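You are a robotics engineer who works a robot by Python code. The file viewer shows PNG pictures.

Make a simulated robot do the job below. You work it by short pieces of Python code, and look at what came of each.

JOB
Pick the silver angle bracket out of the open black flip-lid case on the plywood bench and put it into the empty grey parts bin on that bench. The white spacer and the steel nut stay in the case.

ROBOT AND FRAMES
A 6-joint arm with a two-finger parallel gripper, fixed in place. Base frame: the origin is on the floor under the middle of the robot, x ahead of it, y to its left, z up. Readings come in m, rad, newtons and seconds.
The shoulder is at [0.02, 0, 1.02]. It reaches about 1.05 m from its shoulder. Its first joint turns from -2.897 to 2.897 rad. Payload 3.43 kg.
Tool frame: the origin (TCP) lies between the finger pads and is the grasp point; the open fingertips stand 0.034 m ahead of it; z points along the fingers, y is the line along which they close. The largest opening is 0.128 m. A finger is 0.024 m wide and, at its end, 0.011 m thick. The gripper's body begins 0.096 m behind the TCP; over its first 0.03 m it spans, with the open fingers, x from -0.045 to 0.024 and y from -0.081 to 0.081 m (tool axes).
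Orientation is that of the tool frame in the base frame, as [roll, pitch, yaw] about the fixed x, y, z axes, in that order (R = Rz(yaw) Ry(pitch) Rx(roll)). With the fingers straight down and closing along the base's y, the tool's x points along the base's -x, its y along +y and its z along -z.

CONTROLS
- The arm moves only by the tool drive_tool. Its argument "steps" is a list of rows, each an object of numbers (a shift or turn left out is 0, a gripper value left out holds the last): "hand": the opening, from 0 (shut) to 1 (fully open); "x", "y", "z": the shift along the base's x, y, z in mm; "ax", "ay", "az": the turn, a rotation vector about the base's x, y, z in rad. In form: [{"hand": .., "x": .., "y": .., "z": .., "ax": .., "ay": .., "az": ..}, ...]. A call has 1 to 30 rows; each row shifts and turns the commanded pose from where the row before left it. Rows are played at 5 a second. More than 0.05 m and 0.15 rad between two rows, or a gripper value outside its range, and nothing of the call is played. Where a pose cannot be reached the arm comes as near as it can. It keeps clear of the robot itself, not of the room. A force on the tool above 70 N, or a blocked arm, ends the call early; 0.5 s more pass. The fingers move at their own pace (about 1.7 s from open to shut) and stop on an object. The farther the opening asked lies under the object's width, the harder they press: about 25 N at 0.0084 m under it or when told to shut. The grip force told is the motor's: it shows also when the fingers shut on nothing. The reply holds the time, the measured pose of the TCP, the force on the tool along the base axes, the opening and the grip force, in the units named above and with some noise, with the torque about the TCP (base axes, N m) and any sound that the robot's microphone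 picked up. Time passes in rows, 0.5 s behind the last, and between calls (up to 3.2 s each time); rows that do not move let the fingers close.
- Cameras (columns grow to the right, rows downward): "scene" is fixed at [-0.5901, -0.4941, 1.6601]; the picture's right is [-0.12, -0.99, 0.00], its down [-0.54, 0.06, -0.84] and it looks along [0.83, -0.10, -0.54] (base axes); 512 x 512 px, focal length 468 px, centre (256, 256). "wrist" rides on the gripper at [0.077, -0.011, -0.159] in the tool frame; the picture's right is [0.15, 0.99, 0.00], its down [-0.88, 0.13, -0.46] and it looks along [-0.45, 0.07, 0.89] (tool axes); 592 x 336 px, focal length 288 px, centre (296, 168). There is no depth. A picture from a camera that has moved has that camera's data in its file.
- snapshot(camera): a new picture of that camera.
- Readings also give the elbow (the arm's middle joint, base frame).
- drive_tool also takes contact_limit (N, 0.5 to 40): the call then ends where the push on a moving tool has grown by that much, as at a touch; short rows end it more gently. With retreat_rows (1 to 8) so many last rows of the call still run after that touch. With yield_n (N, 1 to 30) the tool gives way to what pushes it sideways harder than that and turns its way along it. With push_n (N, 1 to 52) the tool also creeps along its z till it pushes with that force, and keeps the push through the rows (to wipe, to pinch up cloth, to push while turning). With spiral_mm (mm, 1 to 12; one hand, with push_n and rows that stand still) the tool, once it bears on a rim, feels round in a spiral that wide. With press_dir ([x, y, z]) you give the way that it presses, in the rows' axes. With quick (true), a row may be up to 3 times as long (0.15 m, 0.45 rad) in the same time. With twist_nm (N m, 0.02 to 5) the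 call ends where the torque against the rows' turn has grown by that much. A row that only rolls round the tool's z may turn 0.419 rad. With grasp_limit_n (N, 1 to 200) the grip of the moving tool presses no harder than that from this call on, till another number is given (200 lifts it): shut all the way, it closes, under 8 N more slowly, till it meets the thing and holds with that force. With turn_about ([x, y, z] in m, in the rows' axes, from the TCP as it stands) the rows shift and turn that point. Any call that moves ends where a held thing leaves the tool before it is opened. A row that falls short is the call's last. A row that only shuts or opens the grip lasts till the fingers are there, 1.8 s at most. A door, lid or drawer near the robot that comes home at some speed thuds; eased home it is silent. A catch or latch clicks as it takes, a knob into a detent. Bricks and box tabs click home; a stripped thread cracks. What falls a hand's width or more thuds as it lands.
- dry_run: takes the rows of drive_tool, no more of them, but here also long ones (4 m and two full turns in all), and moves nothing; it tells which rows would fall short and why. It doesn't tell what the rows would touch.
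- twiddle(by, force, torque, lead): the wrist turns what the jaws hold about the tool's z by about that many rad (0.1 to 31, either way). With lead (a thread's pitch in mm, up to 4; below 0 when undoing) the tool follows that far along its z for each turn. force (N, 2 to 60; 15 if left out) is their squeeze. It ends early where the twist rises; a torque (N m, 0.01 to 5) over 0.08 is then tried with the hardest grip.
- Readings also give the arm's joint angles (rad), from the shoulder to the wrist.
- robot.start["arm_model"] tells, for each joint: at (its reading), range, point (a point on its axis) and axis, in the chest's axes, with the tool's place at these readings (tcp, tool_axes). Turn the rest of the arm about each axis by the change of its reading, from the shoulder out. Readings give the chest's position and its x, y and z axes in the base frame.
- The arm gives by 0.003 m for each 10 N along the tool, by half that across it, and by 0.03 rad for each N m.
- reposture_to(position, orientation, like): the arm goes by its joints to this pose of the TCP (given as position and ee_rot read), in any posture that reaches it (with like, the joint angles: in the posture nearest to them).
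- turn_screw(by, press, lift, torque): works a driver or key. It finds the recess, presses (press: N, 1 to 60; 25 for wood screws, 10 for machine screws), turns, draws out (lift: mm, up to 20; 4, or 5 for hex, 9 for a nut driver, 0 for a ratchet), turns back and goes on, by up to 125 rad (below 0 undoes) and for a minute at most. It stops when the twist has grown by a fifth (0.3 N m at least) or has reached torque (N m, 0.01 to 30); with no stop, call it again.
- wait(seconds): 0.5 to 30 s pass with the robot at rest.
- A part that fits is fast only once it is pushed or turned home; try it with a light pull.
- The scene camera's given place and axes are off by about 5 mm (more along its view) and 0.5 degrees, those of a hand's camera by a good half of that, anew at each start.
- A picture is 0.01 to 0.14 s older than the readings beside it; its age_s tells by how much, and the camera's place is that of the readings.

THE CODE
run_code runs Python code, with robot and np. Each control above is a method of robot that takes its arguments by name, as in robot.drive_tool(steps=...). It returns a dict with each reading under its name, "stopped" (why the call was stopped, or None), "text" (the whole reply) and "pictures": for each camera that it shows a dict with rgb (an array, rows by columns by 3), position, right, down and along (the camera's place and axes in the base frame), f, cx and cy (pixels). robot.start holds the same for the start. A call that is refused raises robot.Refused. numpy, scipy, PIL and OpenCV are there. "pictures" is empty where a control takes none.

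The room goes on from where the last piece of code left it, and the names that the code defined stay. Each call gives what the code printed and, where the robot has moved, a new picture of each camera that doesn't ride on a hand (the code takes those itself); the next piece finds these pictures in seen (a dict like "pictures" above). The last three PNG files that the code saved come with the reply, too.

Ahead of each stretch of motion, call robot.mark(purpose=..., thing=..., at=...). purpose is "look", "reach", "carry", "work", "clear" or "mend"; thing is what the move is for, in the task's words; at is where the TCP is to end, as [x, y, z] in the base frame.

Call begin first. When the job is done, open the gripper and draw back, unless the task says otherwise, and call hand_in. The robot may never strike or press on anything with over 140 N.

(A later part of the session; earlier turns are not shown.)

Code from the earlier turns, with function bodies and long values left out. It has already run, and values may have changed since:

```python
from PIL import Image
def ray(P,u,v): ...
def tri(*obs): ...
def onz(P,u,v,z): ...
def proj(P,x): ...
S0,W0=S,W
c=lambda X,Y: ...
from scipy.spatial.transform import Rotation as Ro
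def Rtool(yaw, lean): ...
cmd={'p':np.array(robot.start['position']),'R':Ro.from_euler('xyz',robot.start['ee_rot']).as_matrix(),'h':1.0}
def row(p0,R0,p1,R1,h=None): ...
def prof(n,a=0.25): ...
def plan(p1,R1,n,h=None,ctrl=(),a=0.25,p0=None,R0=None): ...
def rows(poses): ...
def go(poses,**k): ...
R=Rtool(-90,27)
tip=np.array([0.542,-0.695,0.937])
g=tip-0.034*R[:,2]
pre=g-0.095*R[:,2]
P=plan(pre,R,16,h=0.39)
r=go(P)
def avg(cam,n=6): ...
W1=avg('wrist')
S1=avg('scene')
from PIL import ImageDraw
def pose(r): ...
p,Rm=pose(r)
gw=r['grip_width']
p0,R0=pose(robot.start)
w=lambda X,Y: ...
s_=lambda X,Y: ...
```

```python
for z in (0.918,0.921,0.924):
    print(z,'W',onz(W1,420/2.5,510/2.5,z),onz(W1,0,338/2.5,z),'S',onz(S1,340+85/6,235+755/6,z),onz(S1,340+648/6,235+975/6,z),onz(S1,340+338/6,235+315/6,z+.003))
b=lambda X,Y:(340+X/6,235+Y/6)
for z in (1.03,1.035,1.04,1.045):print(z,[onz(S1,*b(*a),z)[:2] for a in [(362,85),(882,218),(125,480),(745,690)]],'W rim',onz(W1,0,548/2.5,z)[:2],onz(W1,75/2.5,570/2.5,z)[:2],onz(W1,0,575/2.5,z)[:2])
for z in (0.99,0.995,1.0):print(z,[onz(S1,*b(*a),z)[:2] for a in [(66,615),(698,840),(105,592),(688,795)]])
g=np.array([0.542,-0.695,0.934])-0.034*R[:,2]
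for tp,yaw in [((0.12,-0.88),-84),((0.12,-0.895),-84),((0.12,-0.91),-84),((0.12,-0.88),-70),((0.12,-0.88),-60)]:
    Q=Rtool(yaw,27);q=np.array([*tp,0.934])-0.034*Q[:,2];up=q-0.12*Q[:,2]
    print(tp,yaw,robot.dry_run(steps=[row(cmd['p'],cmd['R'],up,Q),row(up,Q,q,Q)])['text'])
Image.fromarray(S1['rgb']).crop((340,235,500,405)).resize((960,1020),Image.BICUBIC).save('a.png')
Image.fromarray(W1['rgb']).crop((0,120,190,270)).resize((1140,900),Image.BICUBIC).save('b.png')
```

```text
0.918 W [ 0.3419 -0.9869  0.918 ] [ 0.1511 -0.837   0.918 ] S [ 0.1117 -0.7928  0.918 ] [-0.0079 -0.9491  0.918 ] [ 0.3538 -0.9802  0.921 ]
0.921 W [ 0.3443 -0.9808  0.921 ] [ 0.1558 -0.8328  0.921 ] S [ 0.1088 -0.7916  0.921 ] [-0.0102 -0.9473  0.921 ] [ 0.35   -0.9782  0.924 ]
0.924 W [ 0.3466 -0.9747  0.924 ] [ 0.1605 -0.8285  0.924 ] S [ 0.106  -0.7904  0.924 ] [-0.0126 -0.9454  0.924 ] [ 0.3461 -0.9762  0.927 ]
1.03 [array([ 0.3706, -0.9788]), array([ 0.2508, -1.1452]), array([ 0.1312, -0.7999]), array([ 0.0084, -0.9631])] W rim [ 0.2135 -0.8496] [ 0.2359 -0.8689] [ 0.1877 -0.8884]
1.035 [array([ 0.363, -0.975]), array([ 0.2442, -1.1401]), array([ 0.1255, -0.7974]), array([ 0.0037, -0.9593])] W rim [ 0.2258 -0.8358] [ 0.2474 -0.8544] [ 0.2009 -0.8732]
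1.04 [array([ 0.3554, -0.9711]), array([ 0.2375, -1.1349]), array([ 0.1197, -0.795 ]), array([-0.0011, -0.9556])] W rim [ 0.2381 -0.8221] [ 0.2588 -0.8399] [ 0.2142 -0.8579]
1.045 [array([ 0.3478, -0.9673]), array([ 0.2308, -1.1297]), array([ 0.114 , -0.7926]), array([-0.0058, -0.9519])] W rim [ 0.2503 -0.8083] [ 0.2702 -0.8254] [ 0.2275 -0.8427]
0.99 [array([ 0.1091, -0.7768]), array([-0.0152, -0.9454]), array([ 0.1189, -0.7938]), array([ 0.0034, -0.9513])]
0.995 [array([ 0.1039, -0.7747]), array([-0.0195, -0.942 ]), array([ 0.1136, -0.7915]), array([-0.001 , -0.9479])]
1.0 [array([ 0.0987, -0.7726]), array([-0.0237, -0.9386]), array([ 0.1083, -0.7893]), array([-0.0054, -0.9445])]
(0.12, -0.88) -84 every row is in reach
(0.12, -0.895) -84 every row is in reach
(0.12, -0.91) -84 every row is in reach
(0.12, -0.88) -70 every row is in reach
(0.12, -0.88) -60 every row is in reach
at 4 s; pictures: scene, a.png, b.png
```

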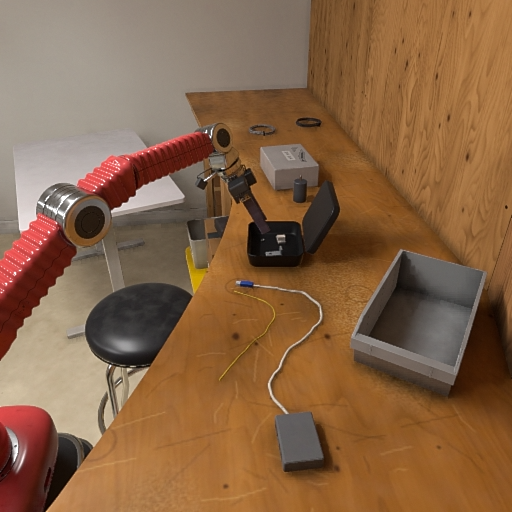

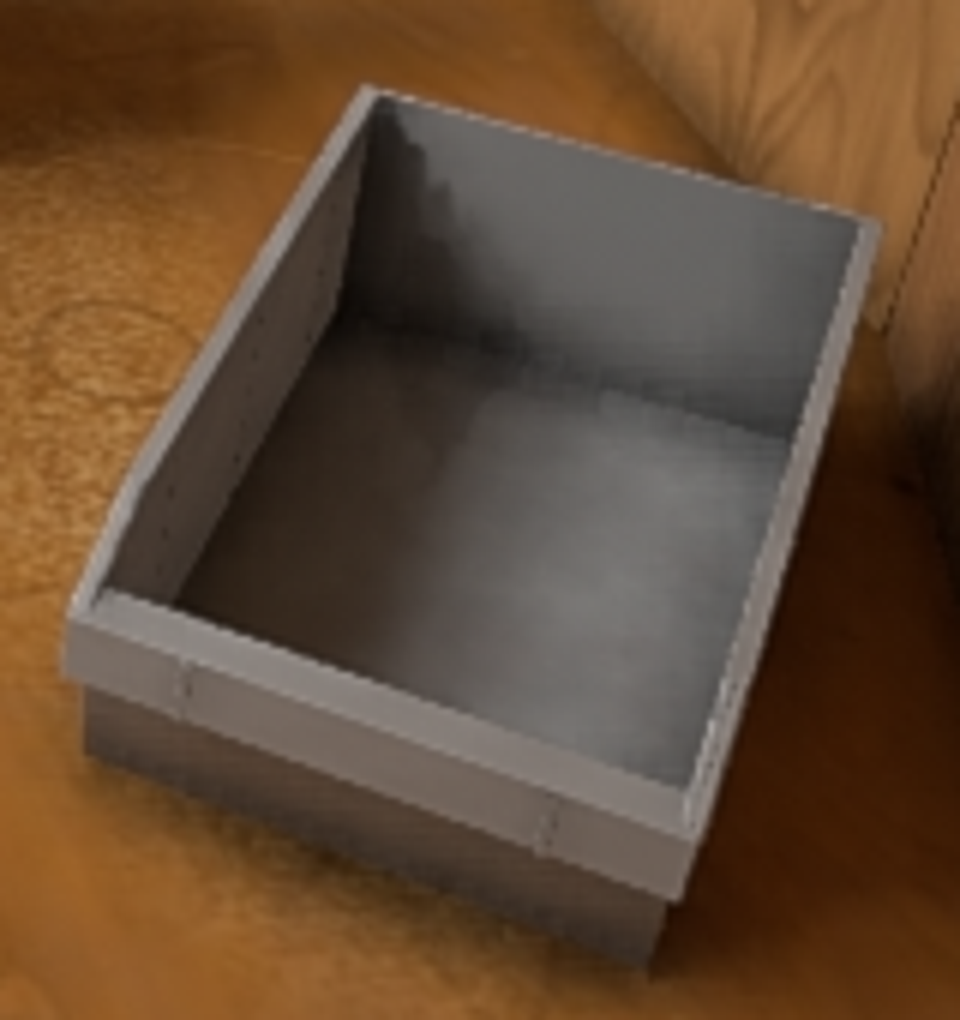

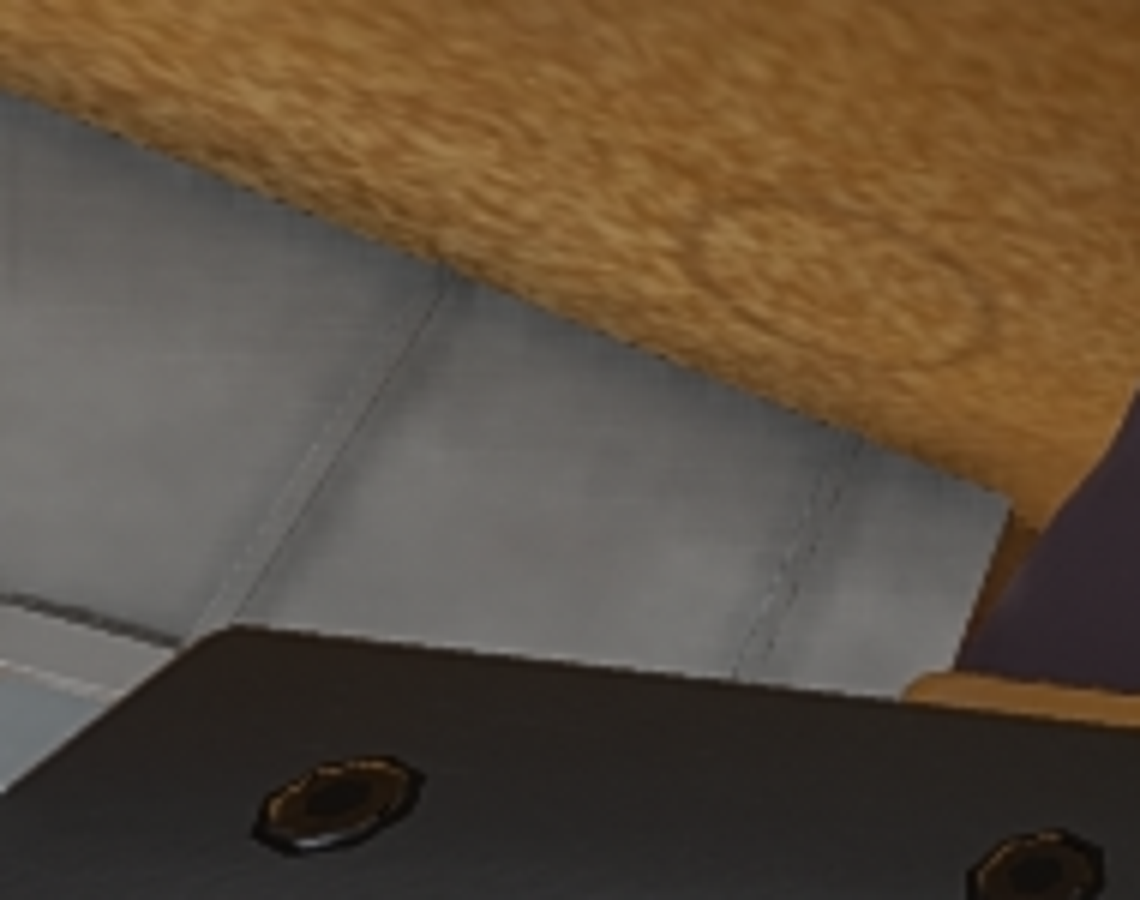

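```python
O=np.array([0.0467,-0.868,0]);ub=np.array([0.793,-0.609,0]);vb=np.array([0.609,0.793,0])
def boxpts(lo,hi,st=0.008):
    ax=[np.linspace(l,h,max(2,int((h-l)/st)+1)) for l,h in zip(lo,hi)]
    G=np.stack(np.meshgrid(*ax,indexing='ij'),-1).reshape(-1,3)
    return G[((G==lo)|(G==hi)).any(1)]
GP=np.vstack([boxpts([-.012,-.032,0],[.012,.032,.034]),boxpts([-.014,-.045,-.096],[.014,.045,0]),boxpts([-.045,-.081,-.126],[.024,.081,-.096]),boxpts([-.045,-.081,-.16],[.04,.081,-.126]),boxpts([.05,-.036,-.2],[.1,.014,-.152])])
BX=[([0.0,0.092,.92],[.31,.106,1.038]),([0.0,-.106,.92],[.31,-.092,1.038]),([-.018,-.106,.92],[.008,.106,1.003]),([.295,-.106,.92],[.31,.106,1.038])]
def clear(q,Q):
    h=Q[:,2].copy();h[2]=0;h/=np.linalg.norm(h);t=q+0.034*Q[:,2]
    X=np.vstack([q+GP@Q.T,[t-0.043*h+s*0.01*Q[:,1] for s in(1,-1)]])-O
    Y=np.c_[X@ub,X@vb,X[:,2]]
    return min(np.linalg.norm(np.maximum(0,np.maximum(np.array(lo)-Y,Y-hi)),axis=1).min() for lo,hi in BX)
sh=np.array([0.0204,0,1.0193])
wd=lambda q,Q:np.linalg.norm(q-0.251*Q[:,2]-sh)
print('now',wd(cmd['p'],cmd['R']),'grasp',wd(g,R))
pts=np.array(robot.start['arm_model']['point']);print(np.linalg.norm(pts[3]-pts[1])+np.linalg.norm(pts[5]-pts[3]))
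for lean in (24,27,30,33):
    best=[]
    for yaw in range(-110,-40,10):
        Q=Rtool(yaw,lean)
        for x in np.arange(0.07,0.2,0.01):
            for y in np.arange(-0.94,-0.86,0.005):
                q=np.array([x,y,0.934])-0.034*Q[:,2]
                if 0.785<wd(q,Q)<0.799:best.append((round(clear(q,Q),4),yaw,round(x,3),round(y,3),round(wd(q,Q),3)))
    print(lean,[tuple(map(float,a)) for a in sorted(best)[::-1][:5]])
```

```text
now 0.7814962520464429 grasp 0.787669147114203
0.8039807616997119
24 [(0.0, -50.0, 0.16, -0.865, 0.798), (0.0, -50.0, 0.15, -0.865, 0.798), (0.0, -50.0, 0.14, -0.865, 0.797), (0.0, -50.0, 0.13, -0.865, 0.796), (0.0, -50.0, 0.12, -0.865, 0.796)]
27 [(0.0, -50.0, 0.19, -0.865, 0.789), (0.0, -50.0, 0.19, -0.87, 0.794), (0.0, -50.0, 0.19, -0.875, 0.799), (0.0, -50.0, 0.18, -0.865, 0.788), (0.0, -50.0, 0.18, -0.87, 0.793)]
30 [(0.0, -50.0, 0.19, -0.875, 0.787), (0.0, -50.0, 0.19, -0.88, 0.791), (0.0, -50.0, 0.19, -0.885, 0.796), (0.0, -50.0, 0.18, -0.875, 0.786), (0.0, -50.0, 0.18, -0.88, 0.791)]
33 [(0.0, -50.0, 0.19, -0.89, 0.789), (0.0, -50.0, 0.19, -0.895, 0.794), (0.0, -50.0, 0.18, -0.89, 0.789), (0.0, -50.0, 0.18, -0.895, 0.793), (0.0, -50.0, 0.18, -0.9, 0.798)]
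at 4 s; pictures: none, as the robot has not moved
```

```python
Q=Rtool(-84,27);q=np.array([0.14,-0.895,0.934])-0.034*Q[:,2]
X=q+GP@Q.T-O;Y=np.c_[X@ub,X@vb,X[:,2]]
print(GP.shape,Y.min(0),Y.max(0),clear(q,Q),wd(q,Q))
for lo,hi in BX:
    d=np.linalg.norm(np.maximum(0,np.maximum(np.array(lo)-Y,Y-hi)),axis=1);i=d.argmin();print(lo,hi,d[i],GP[i],Y[i])
```

```text
(1892, 3) [-0.07016851 -0.00664477  0.92855211] [0.13612489 0.18666554 1.12728484] 0.0 0.7917948078650907
[0.0, 0.092, 0.92] [0.31, 0.106, 1.038] 0.0 [-0.014  0.045 -0.072] [0.09850859 0.09223905 1.03480256]
[0.0, -0.106, 0.92] [0.31, -0.092, 1.038] 0.09124828976321789 [-0.045 -0.081 -0.096] [ 0.01867521 -0.00664477  1.07026042]
[-0.018, -0.106, 0.92] [0.008, 0.106, 1.003] 0.013946919778825962 [ 0.014 -0.045 -0.056] [0.02108213 0.04309022 1.00783472]
[0.295, -0.106, 0.92] [0.31, 0.106, 1.038] 0.1621173491841599 [-0.045  0.081 -0.096] [0.13612489 0.10490113 1.07026042]
at 4 s; pictures: none, as the robot has not moved
```

```python
def intool(P,p,Rm,u,v,ax,val):
    o,d=ray(P,u,v);o=Rm.T@(o-p);d=Rm.T@d
    return (o+d*(val-o[ax])/d[ax]).round(4)
for a in [(642,303),(605,299),(572,356),(543,360),(478,455),(398,578),(527,608),(375,590),(838,331),(872,338),(906,402),(933,410),(975,480),(1070,655),(950,655),(1088,668)]:
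    print(a,intool(W1,p,Rm,a[0]/2.5,a[1]/2.5,0,0.012))
for a in [(98,561),(1355,703),(740,635)]:print(a,intool(W1,p,Rm,a[0]/2.5,a[1]/2.5,2,-0.096),intool(W1,p,Rm,a[0]/2.5,a[1]/2.5,0,0.024))
im=Image.fromarray(S1['rgb']).crop((185,140,285,240)).resize((1000,1000),Image.BICUBIC);dr=ImageDraw.Draw(im)
for t in [(.024,-.074,-.096),(-.045,-.074,-.096),(.024,-.074,-.126),(-.045,-.074,-.126),(.077,-.011,-.159),(.024,.074,-.096)]:
    x,y=(proj(S1,p+Rm@t)-[185,140])*10;dr.ellipse([x-4,y-4,x+4,y+4],fill='lime')
im.save('a.png')
```

```text
(642, 303) [ 0.012  -0.0298  0.0324]
(605, 299) [ 0.012  -0.0398  0.0313]
(572, 356) [ 0.012  -0.0402 -0.0106]
(543, 360) [ 0.012  -0.0455 -0.0148]
(478, 455) [ 0.012  -0.0461 -0.0563]
(398, 578) [ 0.012  -0.0461 -0.0876]
(527, 608) [ 0.012  -0.0292 -0.0903]
(375, 590) [ 0.012  -0.0478 -0.0902]
(838, 331) [0.012  0.0255 0.0324]
(872, 338) [0.012  0.035  0.0306]
(906, 402) [ 0.012   0.0361 -0.0106]
(933, 410) [ 0.012   0.0419 -0.013 ]
(975, 480) [ 0.012   0.0428 -0.0429]
(1070, 655) [ 0.012   0.0425 -0.0876]
(950, 655) [ 0.012   0.0252 -0.0901]
(1088, 668) [ 0.012   0.0441 -0.0896]
(98, 561) [ 0.0171 -0.0746 -0.096 ] [ 0.024  -0.0674 -0.1033]
(1355, 703) [ 0.0172  0.0739 -0.096 ] [ 0.024   0.064  -0.1033]
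(740, 635) [ 0.0169 -0.0031 -0.096 ] [ 0.024  -0.0042 -0.1035]
at 4 s; pictures: a.png
```

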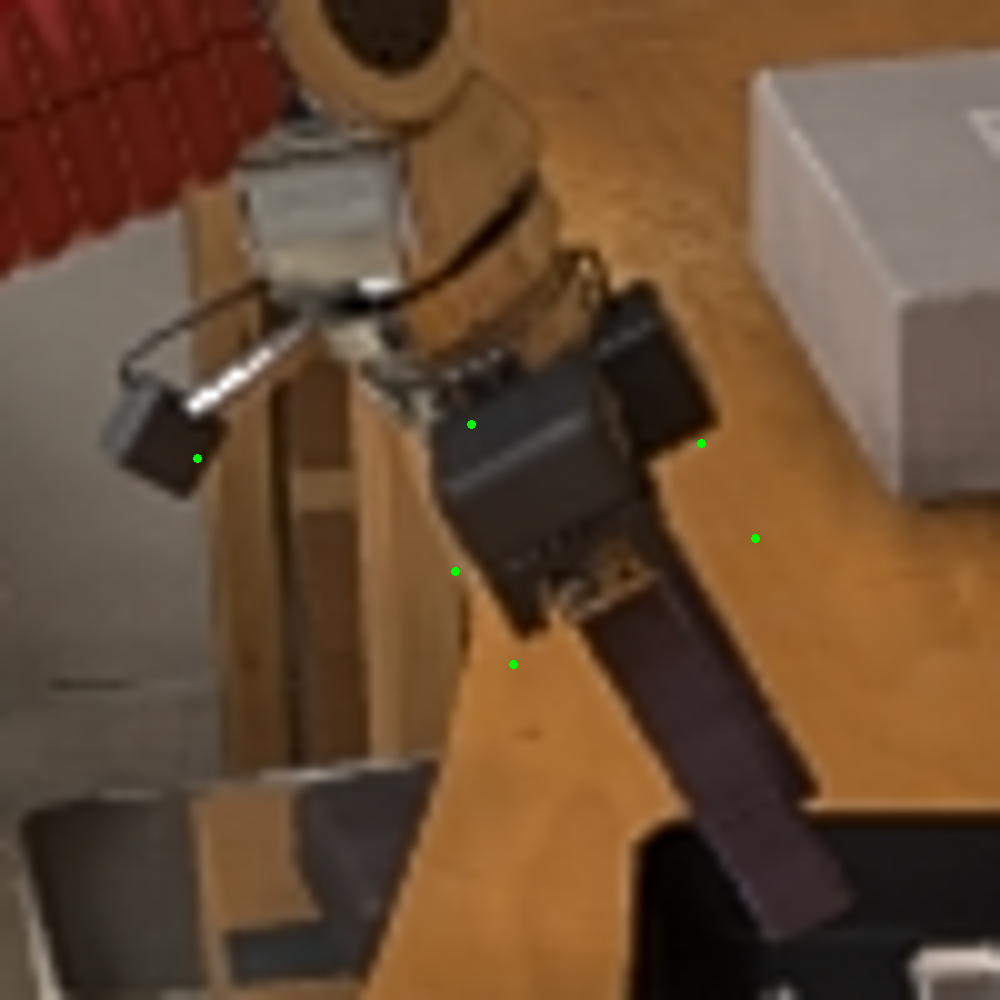

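```python
hg=0.016
GP=np.vstack([boxpts([-.012,-hg-.011,-.012],[.012,hg+.011,.034],.005),boxpts([-.012,-hg-.018,-.096],[.012,hg+.018,-.012],.005),boxpts([-.02,-.076,-.126],[.02,.076,-.099],.005),boxpts([-.045,-.076,-.16],[.024,.076,-.12]),boxpts([.065,-.03,-.19],[.098,.008,-.152])])
BX=[([0.035,0.094,.92],[.31,.106,1.036]),([0.015,0.094,.92],[.035,.106,1.028]),([-0.005,0.094,.92],[.015,.106,1.014]),([0.0,-.106,.92],[.31,-.094,1.036]),([-.018,-.106,.92],[.006,.106,1.0]),([.295,-.106,.92],[.31,.106,1.036])]
for lean in (24,25,26,27,29):
    best=[]
    for yaw in range(-100,-40,10):
        Q=Rtool(yaw,lean)
        for x in np.arange(0.09,0.16,0.005):
            for y in np.arange(-0.93,-0.86,0.003):
                q=np.array([x,y,0.934])-0.034*Q[:,2]
                if 0.793<wd(q,Q)<0.799:best.append((round(clear(q,Q),4),yaw,round(x,3),round(y,3),round(wd(q,Q),3)))
    Q=Rtool(-90,lean)
    print(lean,round(wd(np.array([0.543,-0.695,0.934])-0.034*Q[:,2],Q),3),[tuple(map(float,a)) for a in sorted(best)[::-1][:4]])
```

```text
24 0.799 [(0.0044, -70.0, 0.115, -0.885, 0.797), (0.0038, -80.0, 0.115, -0.888, 0.797), (0.0035, -90.0, 0.11, -0.888, 0.797), (0.0032, -60.0, 0.12, -0.876, 0.796)]
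25 0.796 [(0.0066, -60.0, 0.12, -0.882, 0.798), (0.0066, -80.0, 0.115, -0.894, 0.798), (0.0065, -70.0, 0.115, -0.891, 0.799), (0.0065, -90.0, 0.11, -0.894, 0.798)]
26 0.792 [(0.0088, -80.0, 0.115, -0.9, 0.799), (0.0086, -90.0, 0.11, -0.9, 0.799), (0.0077, -80.0, 0.115, -0.897, 0.796), (0.0074, -70.0, 0.12, -0.894, 0.797)]
27 0.788 [(0.0095, -60.0, 0.125, -0.891, 0.798), (0.0088, -60.0, 0.12, -0.891, 0.798), (0.0086, -50.0, 0.125, -0.879, 0.798), (0.0074, -70.0, 0.125, -0.9, 0.799)]
29 0.781 [(0.0093, -50.0, 0.13, -0.885, 0.796), (0.0092, -60.0, 0.12, -0.897, 0.795), (0.009, -60.0, 0.125, -0.897, 0.795), (0.0089, -50.0, 0.125, -0.885, 0.796)]
at 4 s; pictures: none, as the robot has not moved
```

```python
g=np.array([0.5428,-0.695,0.9335])-0.034*R[:,2]
robot.mark(purpose='reach',thing='silver angle bracket',at=g.round(4).tolist())
r=go(plan(g,R,9,h=0.31,a=0.45))
W2=avg('wrist');S2=avg('scene');p2,R2=pose(r)
Image.fromarray(W2['rgb']).resize((1480,840),Image.BICUBIC).save('c.png')
Image.fromarray(W2['rgb']).crop((230,50,360,180)).resize((1040,1040),Image.BICUBIC).save('b.png')
Image.fromarray(S2['rgb']).crop((240,205,310,275)).resize((1050,1050),Image.BICUBIC).save('a.png')
```

```text
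time_s: 6.7
position: [0.542, -0.6794, 0.9665]
ee_rot: [3.138, 0.474, 1.566]
force: [1.1, 0.3, 0.6]
ft_torque: [0.03, -0.01, 0.0]
grip_width: 0.0414
grip_force: 0.0
joint angles: [0.826, 1.052, 0.0, 0.597, -0.344, 1.155, 0.834]
elbow: [0.2695, -0.2676, 1.1818]
joints allow a turn about the tool's z of: [2.094, -3.84]
chest position: [0.0008, -0.0001, 1.0178]
chest axes: [[1.0, -0.0002, -0.0004], [0.0002, 1.0, 0.0], [0.0004, 0.0, 1.0]]
cmd [ 0.5428 -0.6796  0.9638] [-3.142  0.471  1.571]
at 7 s; pictures: scene, c.png, b.png, a.png
```

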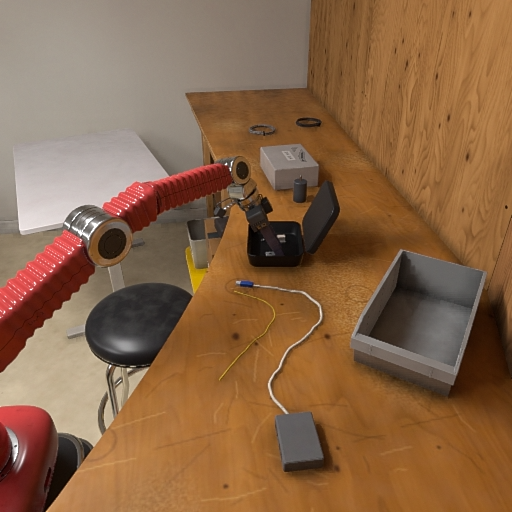

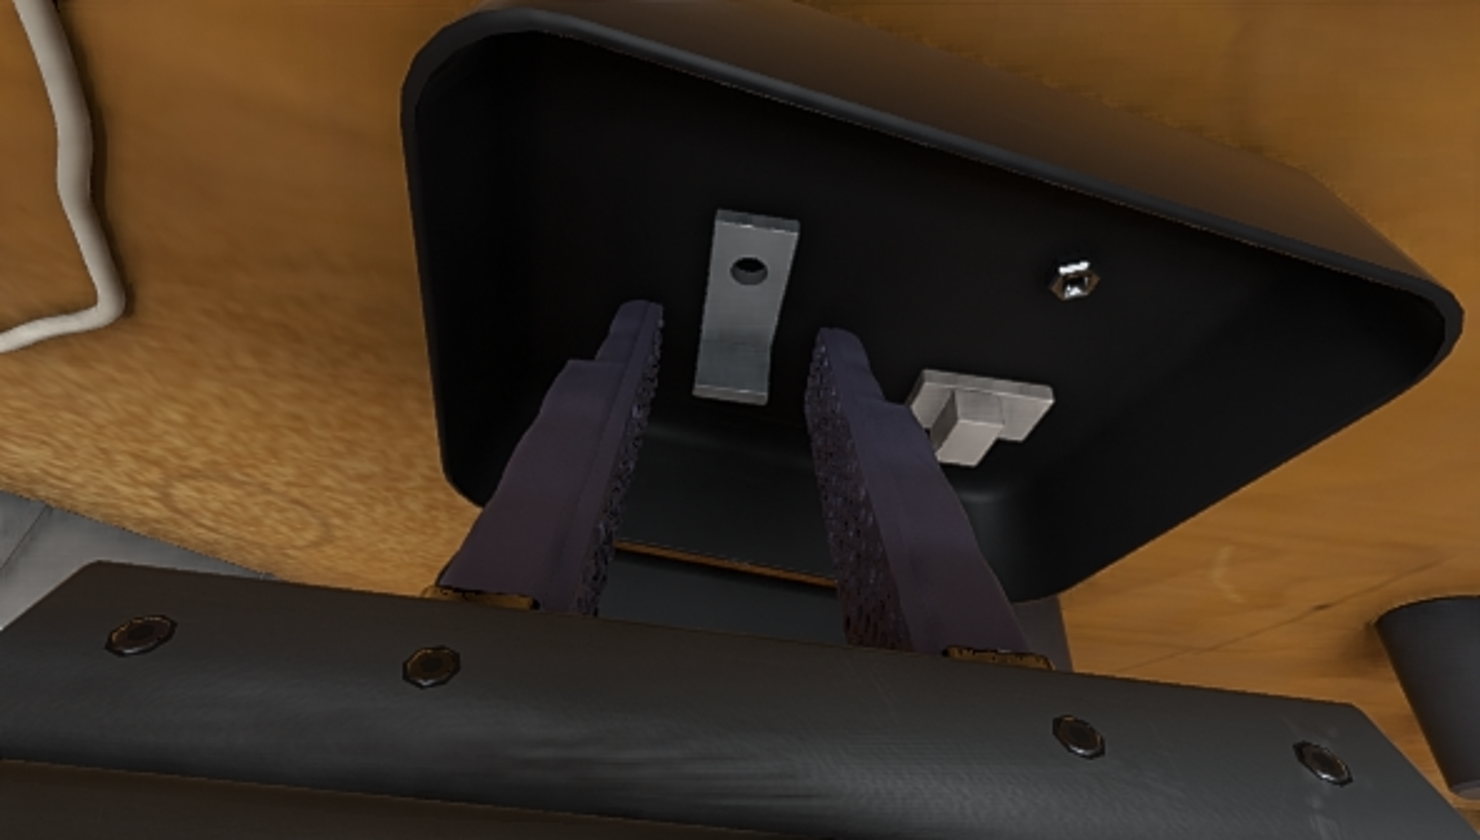

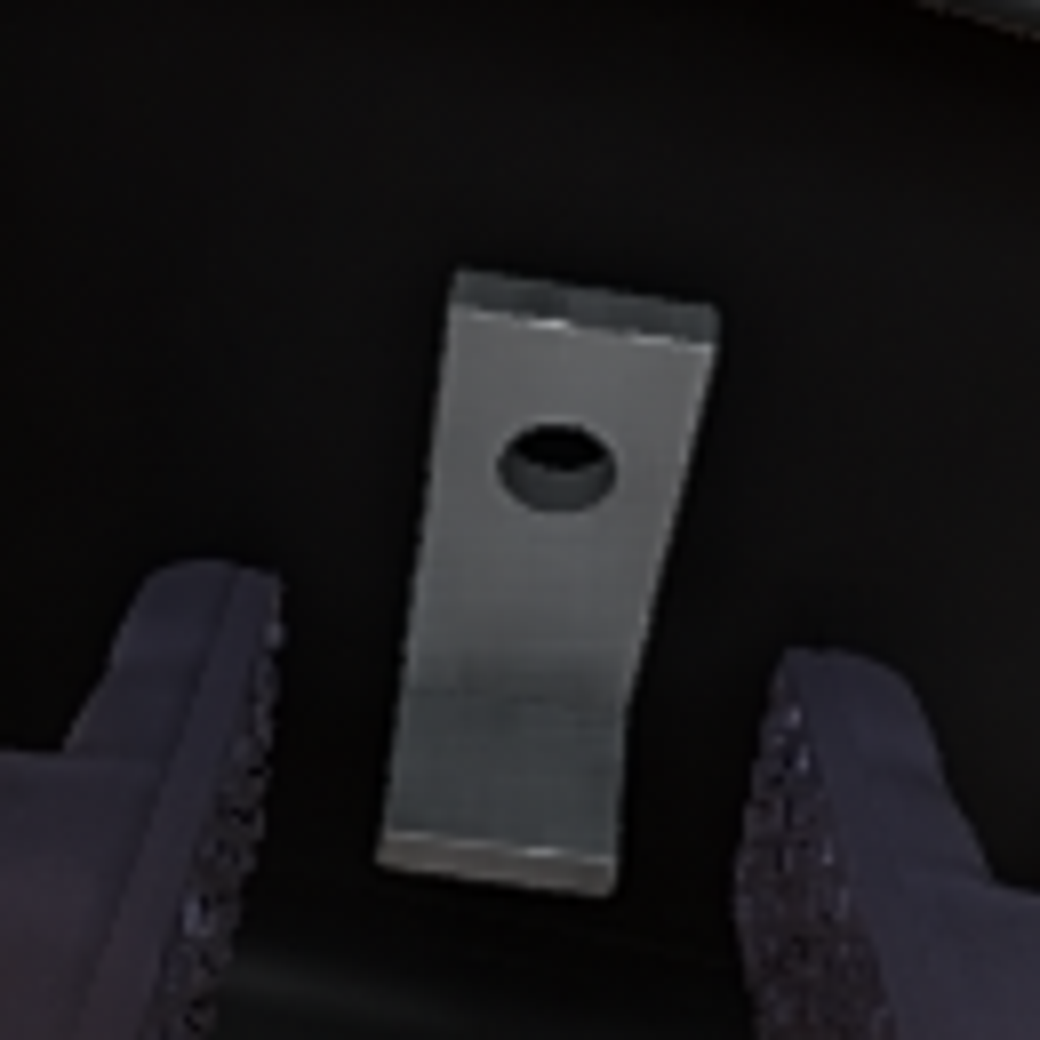

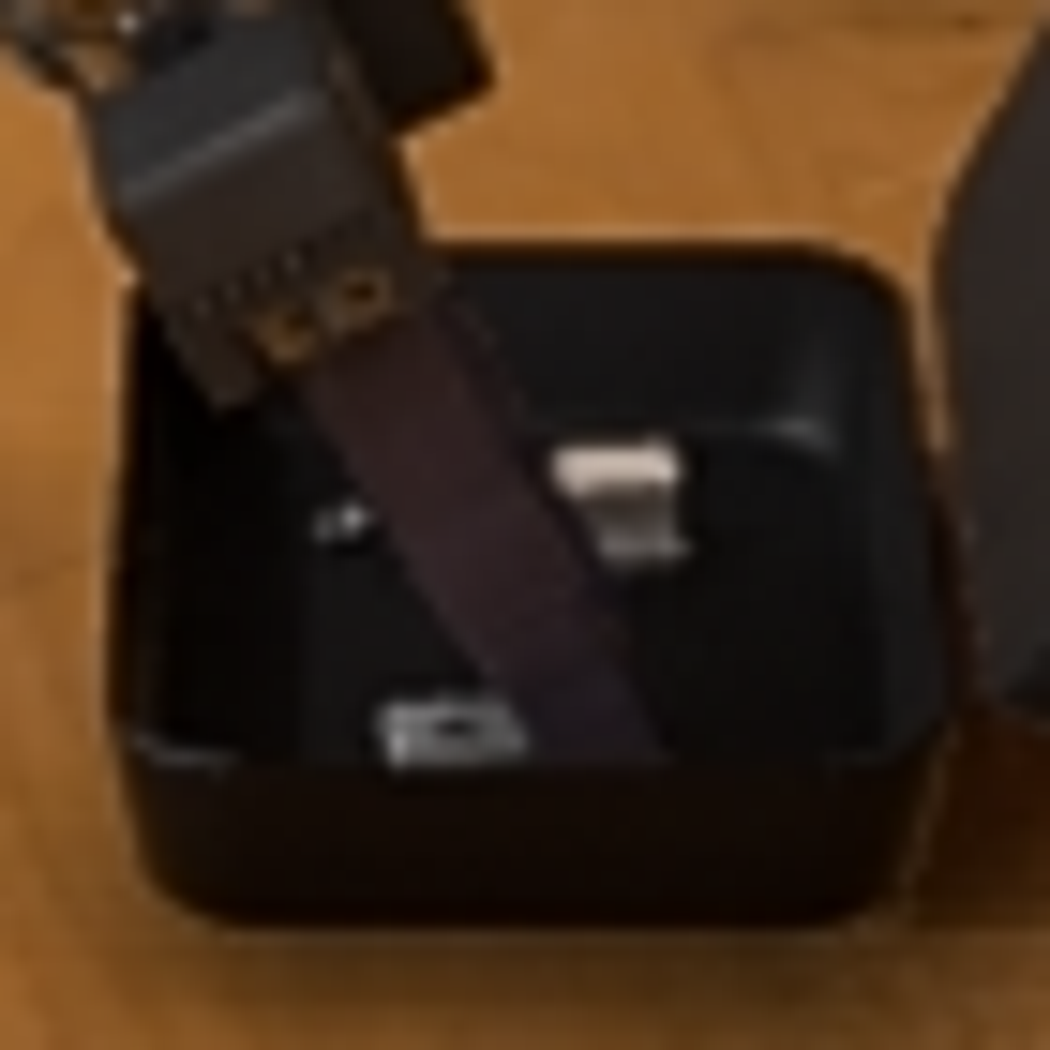

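```python
sn=robot.snapshot(camera='wrist');print(sn['text'])
print(W2['position'],W2['along'])
for n,a,b_ in [('hole',(556,240),(556,468)),('nl',(484,126),(451,307)),('nr',(664,148),(717,347)),('botl',(490,96),(456,268)),('botr',(664,122),(718,307)),('topl',(437,500),(386,832)),('topr',(600,520),(617,860)),('farl',(431,528),(376,864)),('farr',(596,552),(612,897))]:
    x,e=tri((W1,*w(*a)),(W2,*w(*b_)));print(n,x,e,'tool',(R2.T@(x-p2)).round(4))
```

```text
taken
[ 0.5319 -0.5387  1.0731] [ 0.0653 -0.8061 -0.5882]
hole [ 0.541  -0.6614  0.9377] [0.0, 0.0] tool [ 0.0292 -0.0011  0.0174]
nl [ 0.5313 -0.6504  0.9341] [0.0001, 0.0001] tool [ 0.0405 -0.0109  0.0156]
nr [ 0.5509 -0.6462  0.9394] [0.0001, 0.0001] tool [0.0419 0.0087 0.009 ]
botl [ 0.5314 -0.6444  0.9373] [0.0, 0.0] tool [ 0.0444 -0.0108  0.01  ]
botr [ 0.5506 -0.6448  0.9368] [0.0001, 0.0001] tool [0.0444 0.0084 0.0106]
topl [ 0.5314 -0.6884  0.9544] [0.0001, 0.0001] tool [-0.0025 -0.0106  0.0149]
topr [ 0.5509 -0.6878  0.9546] [0.0001, 0.0001] tool [-0.002   0.0089  0.0144]
farl [ 0.531  -0.6937  0.9537] [0.0, 0.0] tool [-0.0069 -0.011   0.0179]
farr [ 0.5514 -0.6937  0.9539] [0.0001, 0.0001] tool [-0.0069  0.0094  0.0178]
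at 7 s; pictures: none, as the robot has not moved
```

```python
r=go([(cmd['p'],cmd['R'],0.0)])
W3=avg('wrist',3);p3,R3=pose(r)
Image.fromarray(W3['rgb']).crop((230,50,360,180)).resize((1040,1040),Image.BICUBIC).save('b.png')
```

```text
time_s: 7.7
position: [0.5422, -0.6792, 0.9647]
ee_rot: [3.138, 0.474, 1.566]
force: [0.4, 1.3, 0.3]
mean force: [-0.01, -0.08, -0.07]
ft_torque: [-0.02, 0.01, 0.0]
grip_width: 0.0191
grip_force: 25.0
joint angles: [0.826, 1.049, 0.0, 0.602, -0.344, 1.152, 0.836]
elbow: [0.2703, -0.2698, 1.1879]
joints allow a turn about the tool's z of: [2.094, -3.84]
chest position: [0.0008, -0.0001, 1.0178]
chest axes: [[1.0, -0.0002, -0.0004], [0.0002, 1.0, 0.0], [0.0004, 0.0, 1.0]]
cmd [ 0.5428 -0.6796  0.9638] [-3.142  0.471  1.571]
at 8 s; pictures: scene, b.png
```

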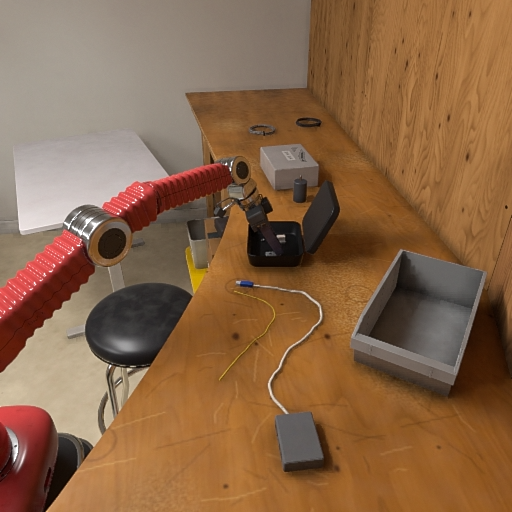

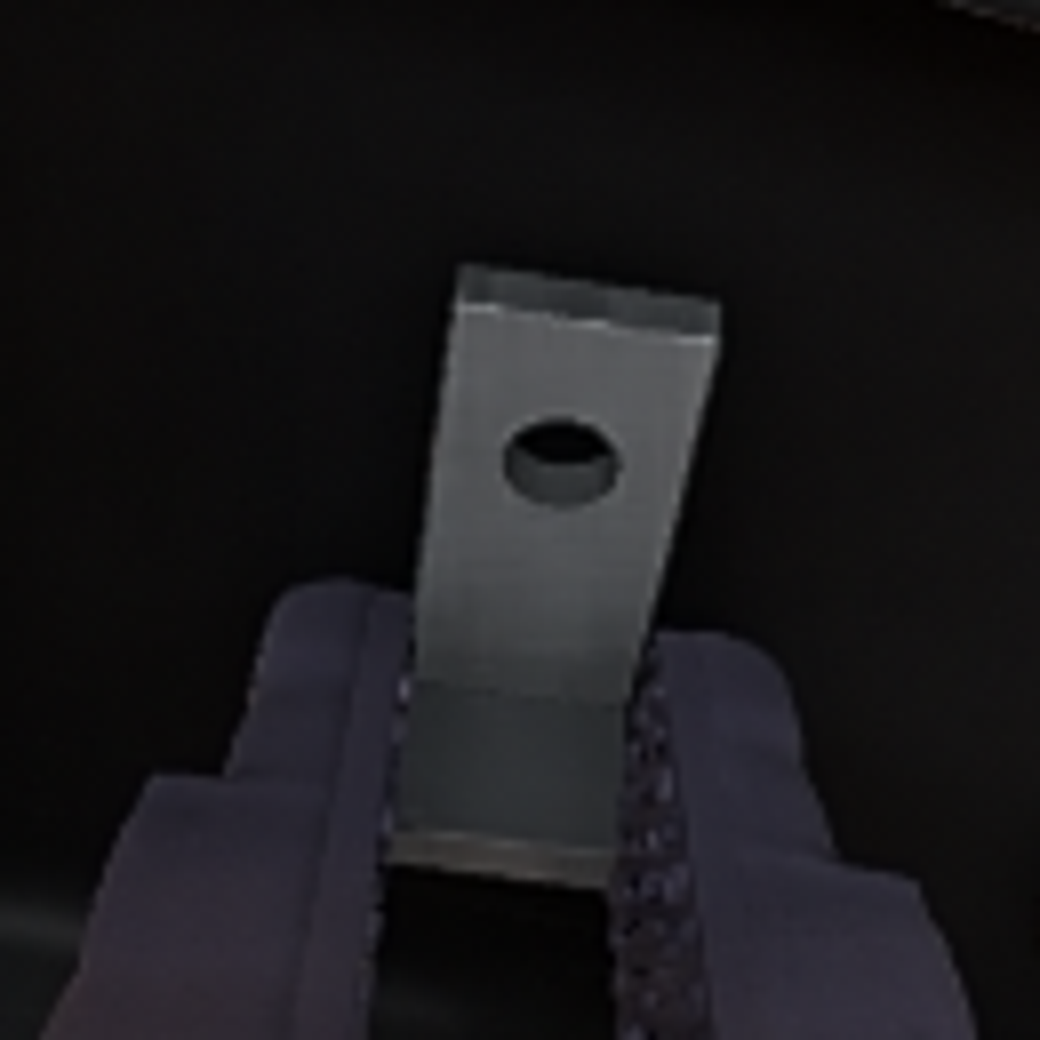

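```python
BR=(boxpts([.532,-.702,.925],[.553,-.651,.932],.005)-p3)@R3
GP0=GP;GP=np.vstack([GP0,BR])
Qp=Rtool(-62,27);tipP=np.array([0.122,-0.892,0.934]);gp=tipP-0.034*Qp[:,2]
prep=gp+np.array([-0.004,0.05,0.14])
P=plan(prep,Qp,22,ctrl=[cmd['p']+[0,0.04,0.17],[0.50,-0.60,1.13],[0.30,-0.78,1.13]],a=0.3)
for q,Q,h in P:print(q.round(3),round(wd(q,Q),4),round(clear(q,Q),4))
print(robot.dry_run(steps=rows(P))['text'])
for q,Q,h in plan(gp,Qp,10,ctrl=[gp+[0,0.017,0.075]],p0=prep,R0=Qp):print(q.round(3),round(wd(q,Q),4),round(clear(q,Q),4))
```

```text
[ 0.543 -0.679  0.968] 0.788 0.3091
[ 0.543 -0.676  0.979] 0.7878 0.3112
[ 0.542 -0.671  0.998] 0.7873 0.3145
[ 0.54  -0.664  1.022] 0.7863 0.3183
[ 0.534 -0.657  1.05 ] 0.7843 0.3208
[ 0.521 -0.651  1.079] 0.7799 0.3175
[ 0.496 -0.653  1.102] 0.7728 0.3032
[ 0.466 -0.663  1.114] 0.7656 0.2795
[ 0.435 -0.676  1.119] 0.7601 0.2522
[ 0.405 -0.691  1.122] 0.7566 0.2235
[ 0.375 -0.707  1.123] 0.7549 0.1945
[ 0.345 -0.723  1.123] 0.755 0.1655
[ 0.315 -0.739  1.122] 0.7566 0.137
[ 0.285 -0.755  1.121] 0.7596 0.1097
[ 0.255 -0.771  1.119] 0.7638 0.0845
[ 0.225 -0.786  1.117] 0.769 0.0616
[ 0.195 -0.799  1.114] 0.7748 0.0428
[ 0.167 -0.81   1.111] 0.7804 0.0354
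[ 0.144 -0.819  1.109] 0.7851 0.0327
[ 0.126 -0.824  1.106] 0.7886 0.0306
[ 0.115 -0.827  1.105] 0.7907 0.0309
[ 0.111 -0.828  1.104] 0.7914 0.0319
every row is in reach
[ 0.111 -0.831  1.099] 0.7917 0.0277
[ 0.112 -0.837  1.086] 0.7927 0.0161
[ 0.113 -0.845  1.07 ] 0.7937 0.012
[ 0.113 -0.851  1.053] 0.7946 0.0135
[ 0.114 -0.858  1.036] 0.7953 0.009
[ 0.114 -0.864  1.019] 0.7959 0.009
[ 0.114 -0.869  1.001] 0.7963 0.0094
[ 0.115 -0.874  0.984] 0.7966 0.0095
[ 0.115 -0.877  0.97 ] 0.7968 0.0103
[ 0.115 -0.878  0.964] 0.7969 0.0106
at 8 s; pictures: scene
```

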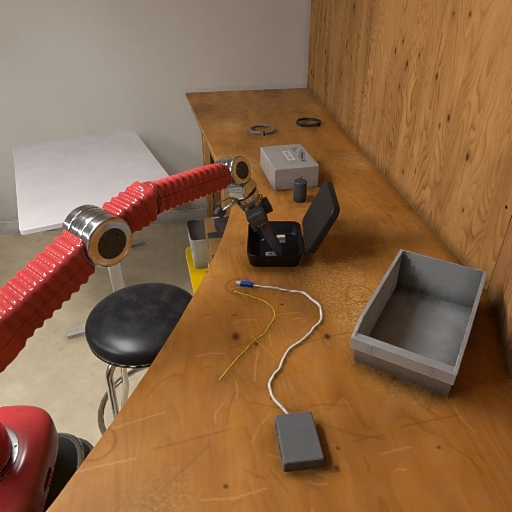

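```python
robot.mark(purpose='carry',thing='silver angle bracket',at=gp.round(4).tolist())
r=go(P)
W4=avg('wrist');S4=avg('scene');p4,R4=pose(r)
def bw(u,v,z):return O+u*ub+v*vb+[0,0,z]
def overlay(Pc,box,k,name):
    im=Image.fromarray(Pc['rgb']).crop(box).resize((int((box[2]-box[0])*k),int((box[3]-box[1])*k)),Image.BICUBIC);dr=ImageDraw.Draw(im)
    for a,b_ in [((.035,.094,1.036),(.3,.094,1.036)),((.035,.106,1.036),(.3,.106,1.036)),((.035,-.094,1.036),(.3,-.094,1.036)),((.006,-.094,1.0),(.006,.094,1.0)),((-.018,-.094,1.0),(-.018,.094,1.0)),((0,-.094,.926),(.3,-.094,.926)),((0,.094,.926),(.3,.094,.926))]:
        for t in np.linspace(0,1,30):
            x,y=(proj(Pc,bw(*(np.array(a)*(1-t)+np.array(b_)*t)))-box[:2])*k;dr.ellipse([x-2,y-2,x+2,y+2],fill='lime')
    im.save(name)
overlay(W4,(0,0,592,336),2.5,'b.png');overlay(S4,(280,170,500,405),4.5,'a.png')
```

```text
time_s: 12.0
position: [0.1242, -0.8227, 1.1063]
ee_rot: [3.134, 0.477, 2.041]
force: [0.2, 0.1, 0.3]
ft_torque: [0.01, 0.0, 0.0]
grip_width: 0.0
grip_force: 14.3
joint angles: [1.501, 0.853, 0.0, 0.618, 0.197, 1.236, -0.426]
elbow: [0.0429, -0.3255, 1.2569]
joints allow a turn about the tool's z of: [3.316, -2.443]
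chest position: [0.0005, -0.0001, 1.0178]
chest axes: [[1.0, -0.0001, -0.0001], [0.0001, 1.0, 0.0001], [0.0001, -0.0001, 1.0]]
stopped in row 21: the held thing left the tool; the commanded pose is now the measured one
cmd [ 0.1242 -0.8227  1.1063] [3.134 0.477 2.041]
at 13 s; pictures: scene, b.png, a.png
```

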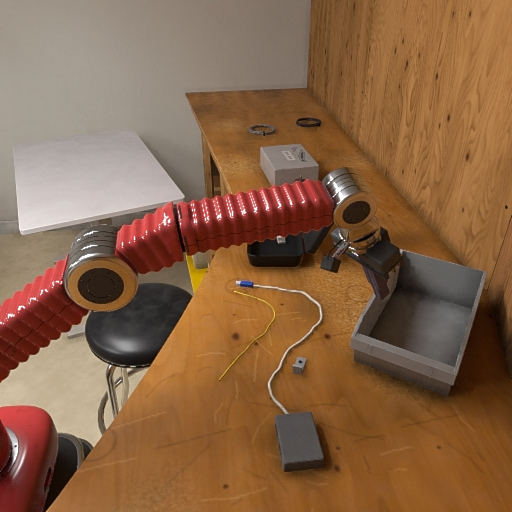

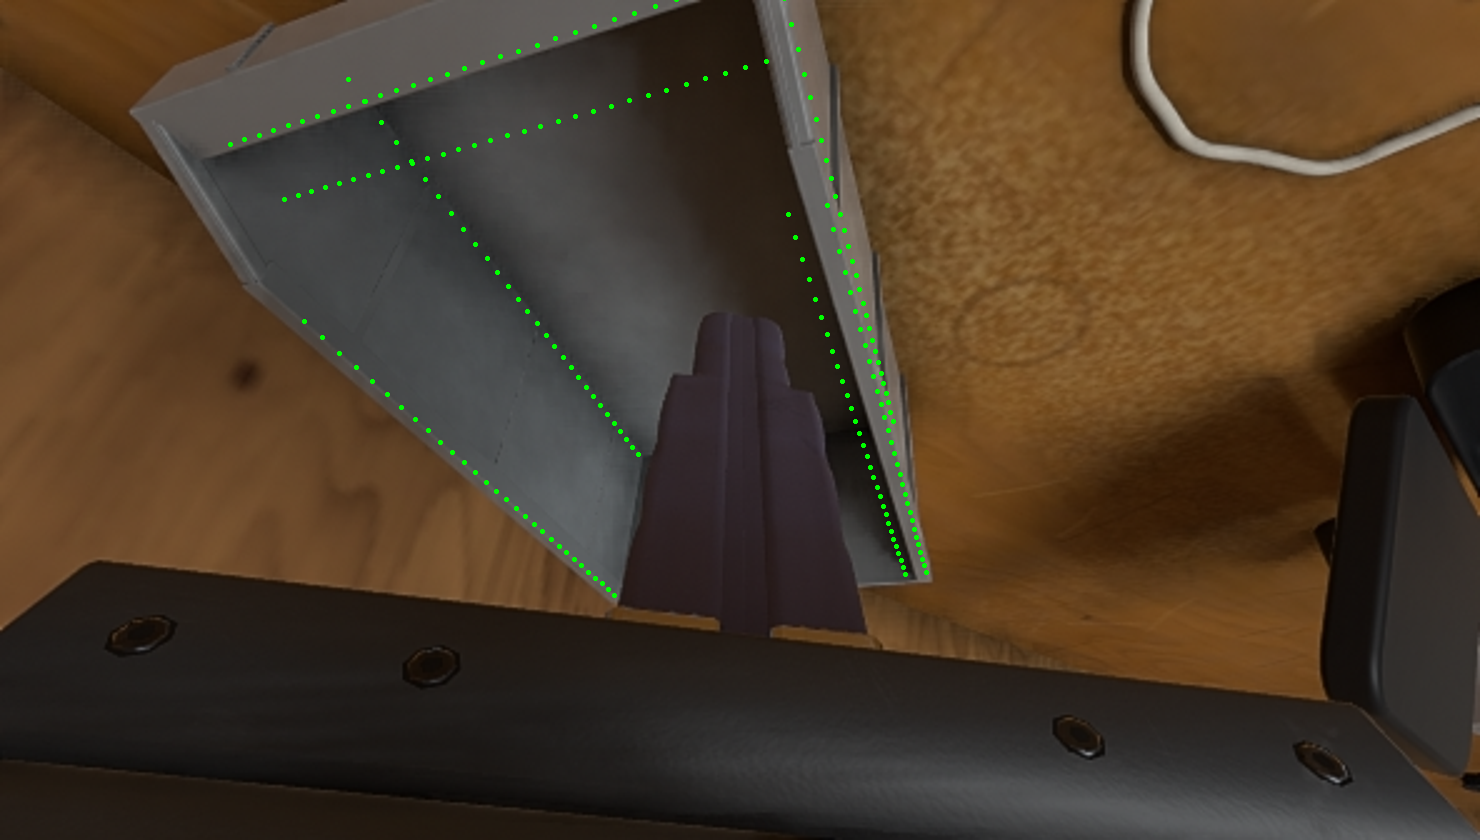

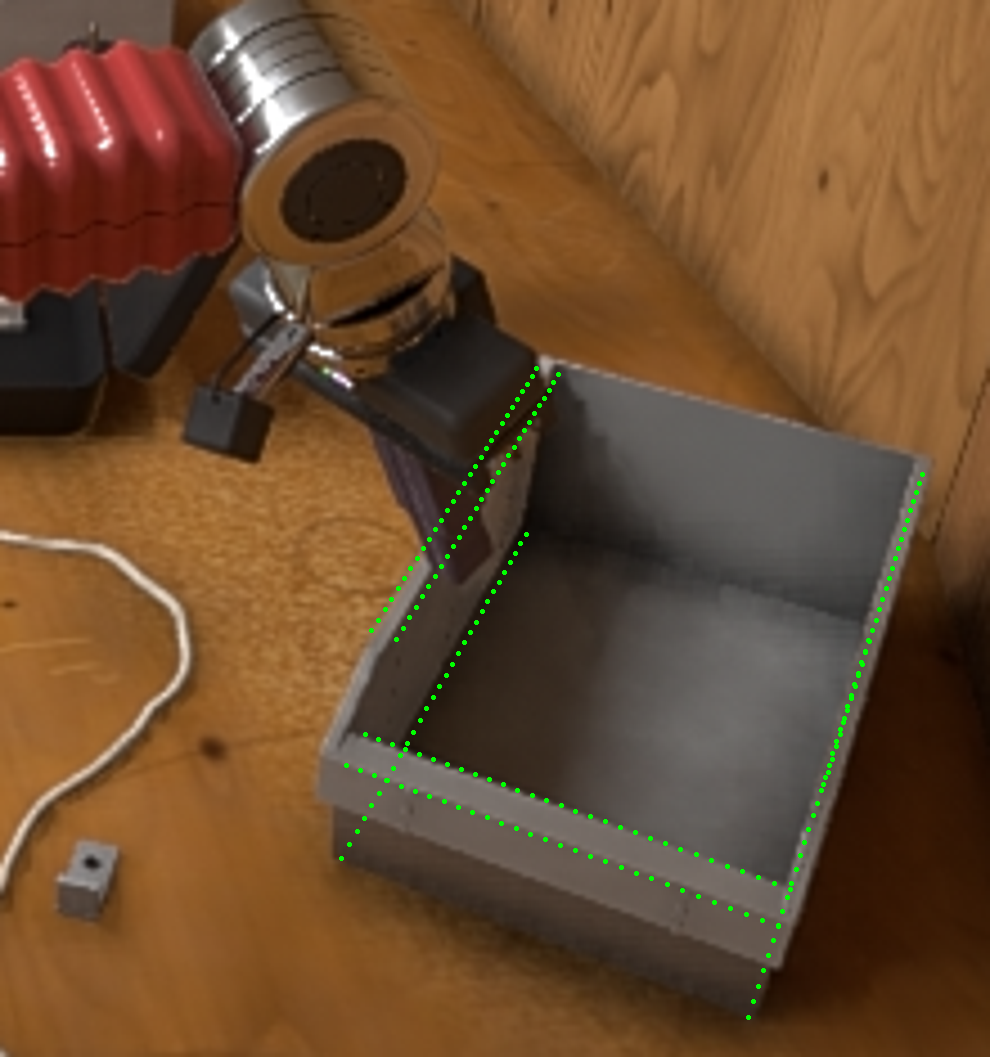

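```python
S4=avg('scene',10)
Image.fromarray(S4['rgb']).crop((275,340,325,390)).resize((1000,1000),Image.BICUBIC).save('a.png')
d=np.abs(S4['rgb'].astype(int)-S1['rgb'].astype(int)).sum(2)
Image.fromarray(np.clip(d*4,0,255).astype(np.uint8)).resize((1024,1024)).save('b.png')
im=Image.new('RGB',(1400,900))
im.paste(Image.fromarray(W1['rgb']).crop((335,65,405,155)).resize((700,900),Image.BICUBIC),(0,0))
im.paste(Image.fromarray(W3['rgb']).crop((350,90,450,200)).resize((700,770),Image.BICUBIC),(700,0));im.save('c.png')
print(robot.snapshot(camera='wrist')['pictures']['wrist']['position'],W4['position'])
```

```text
[ 0.0496 -0.7018  1.2143] [ 0.04948333 -0.70183333  1.21423333]
at 13 s; pictures: a.png, b.png, c.png
```

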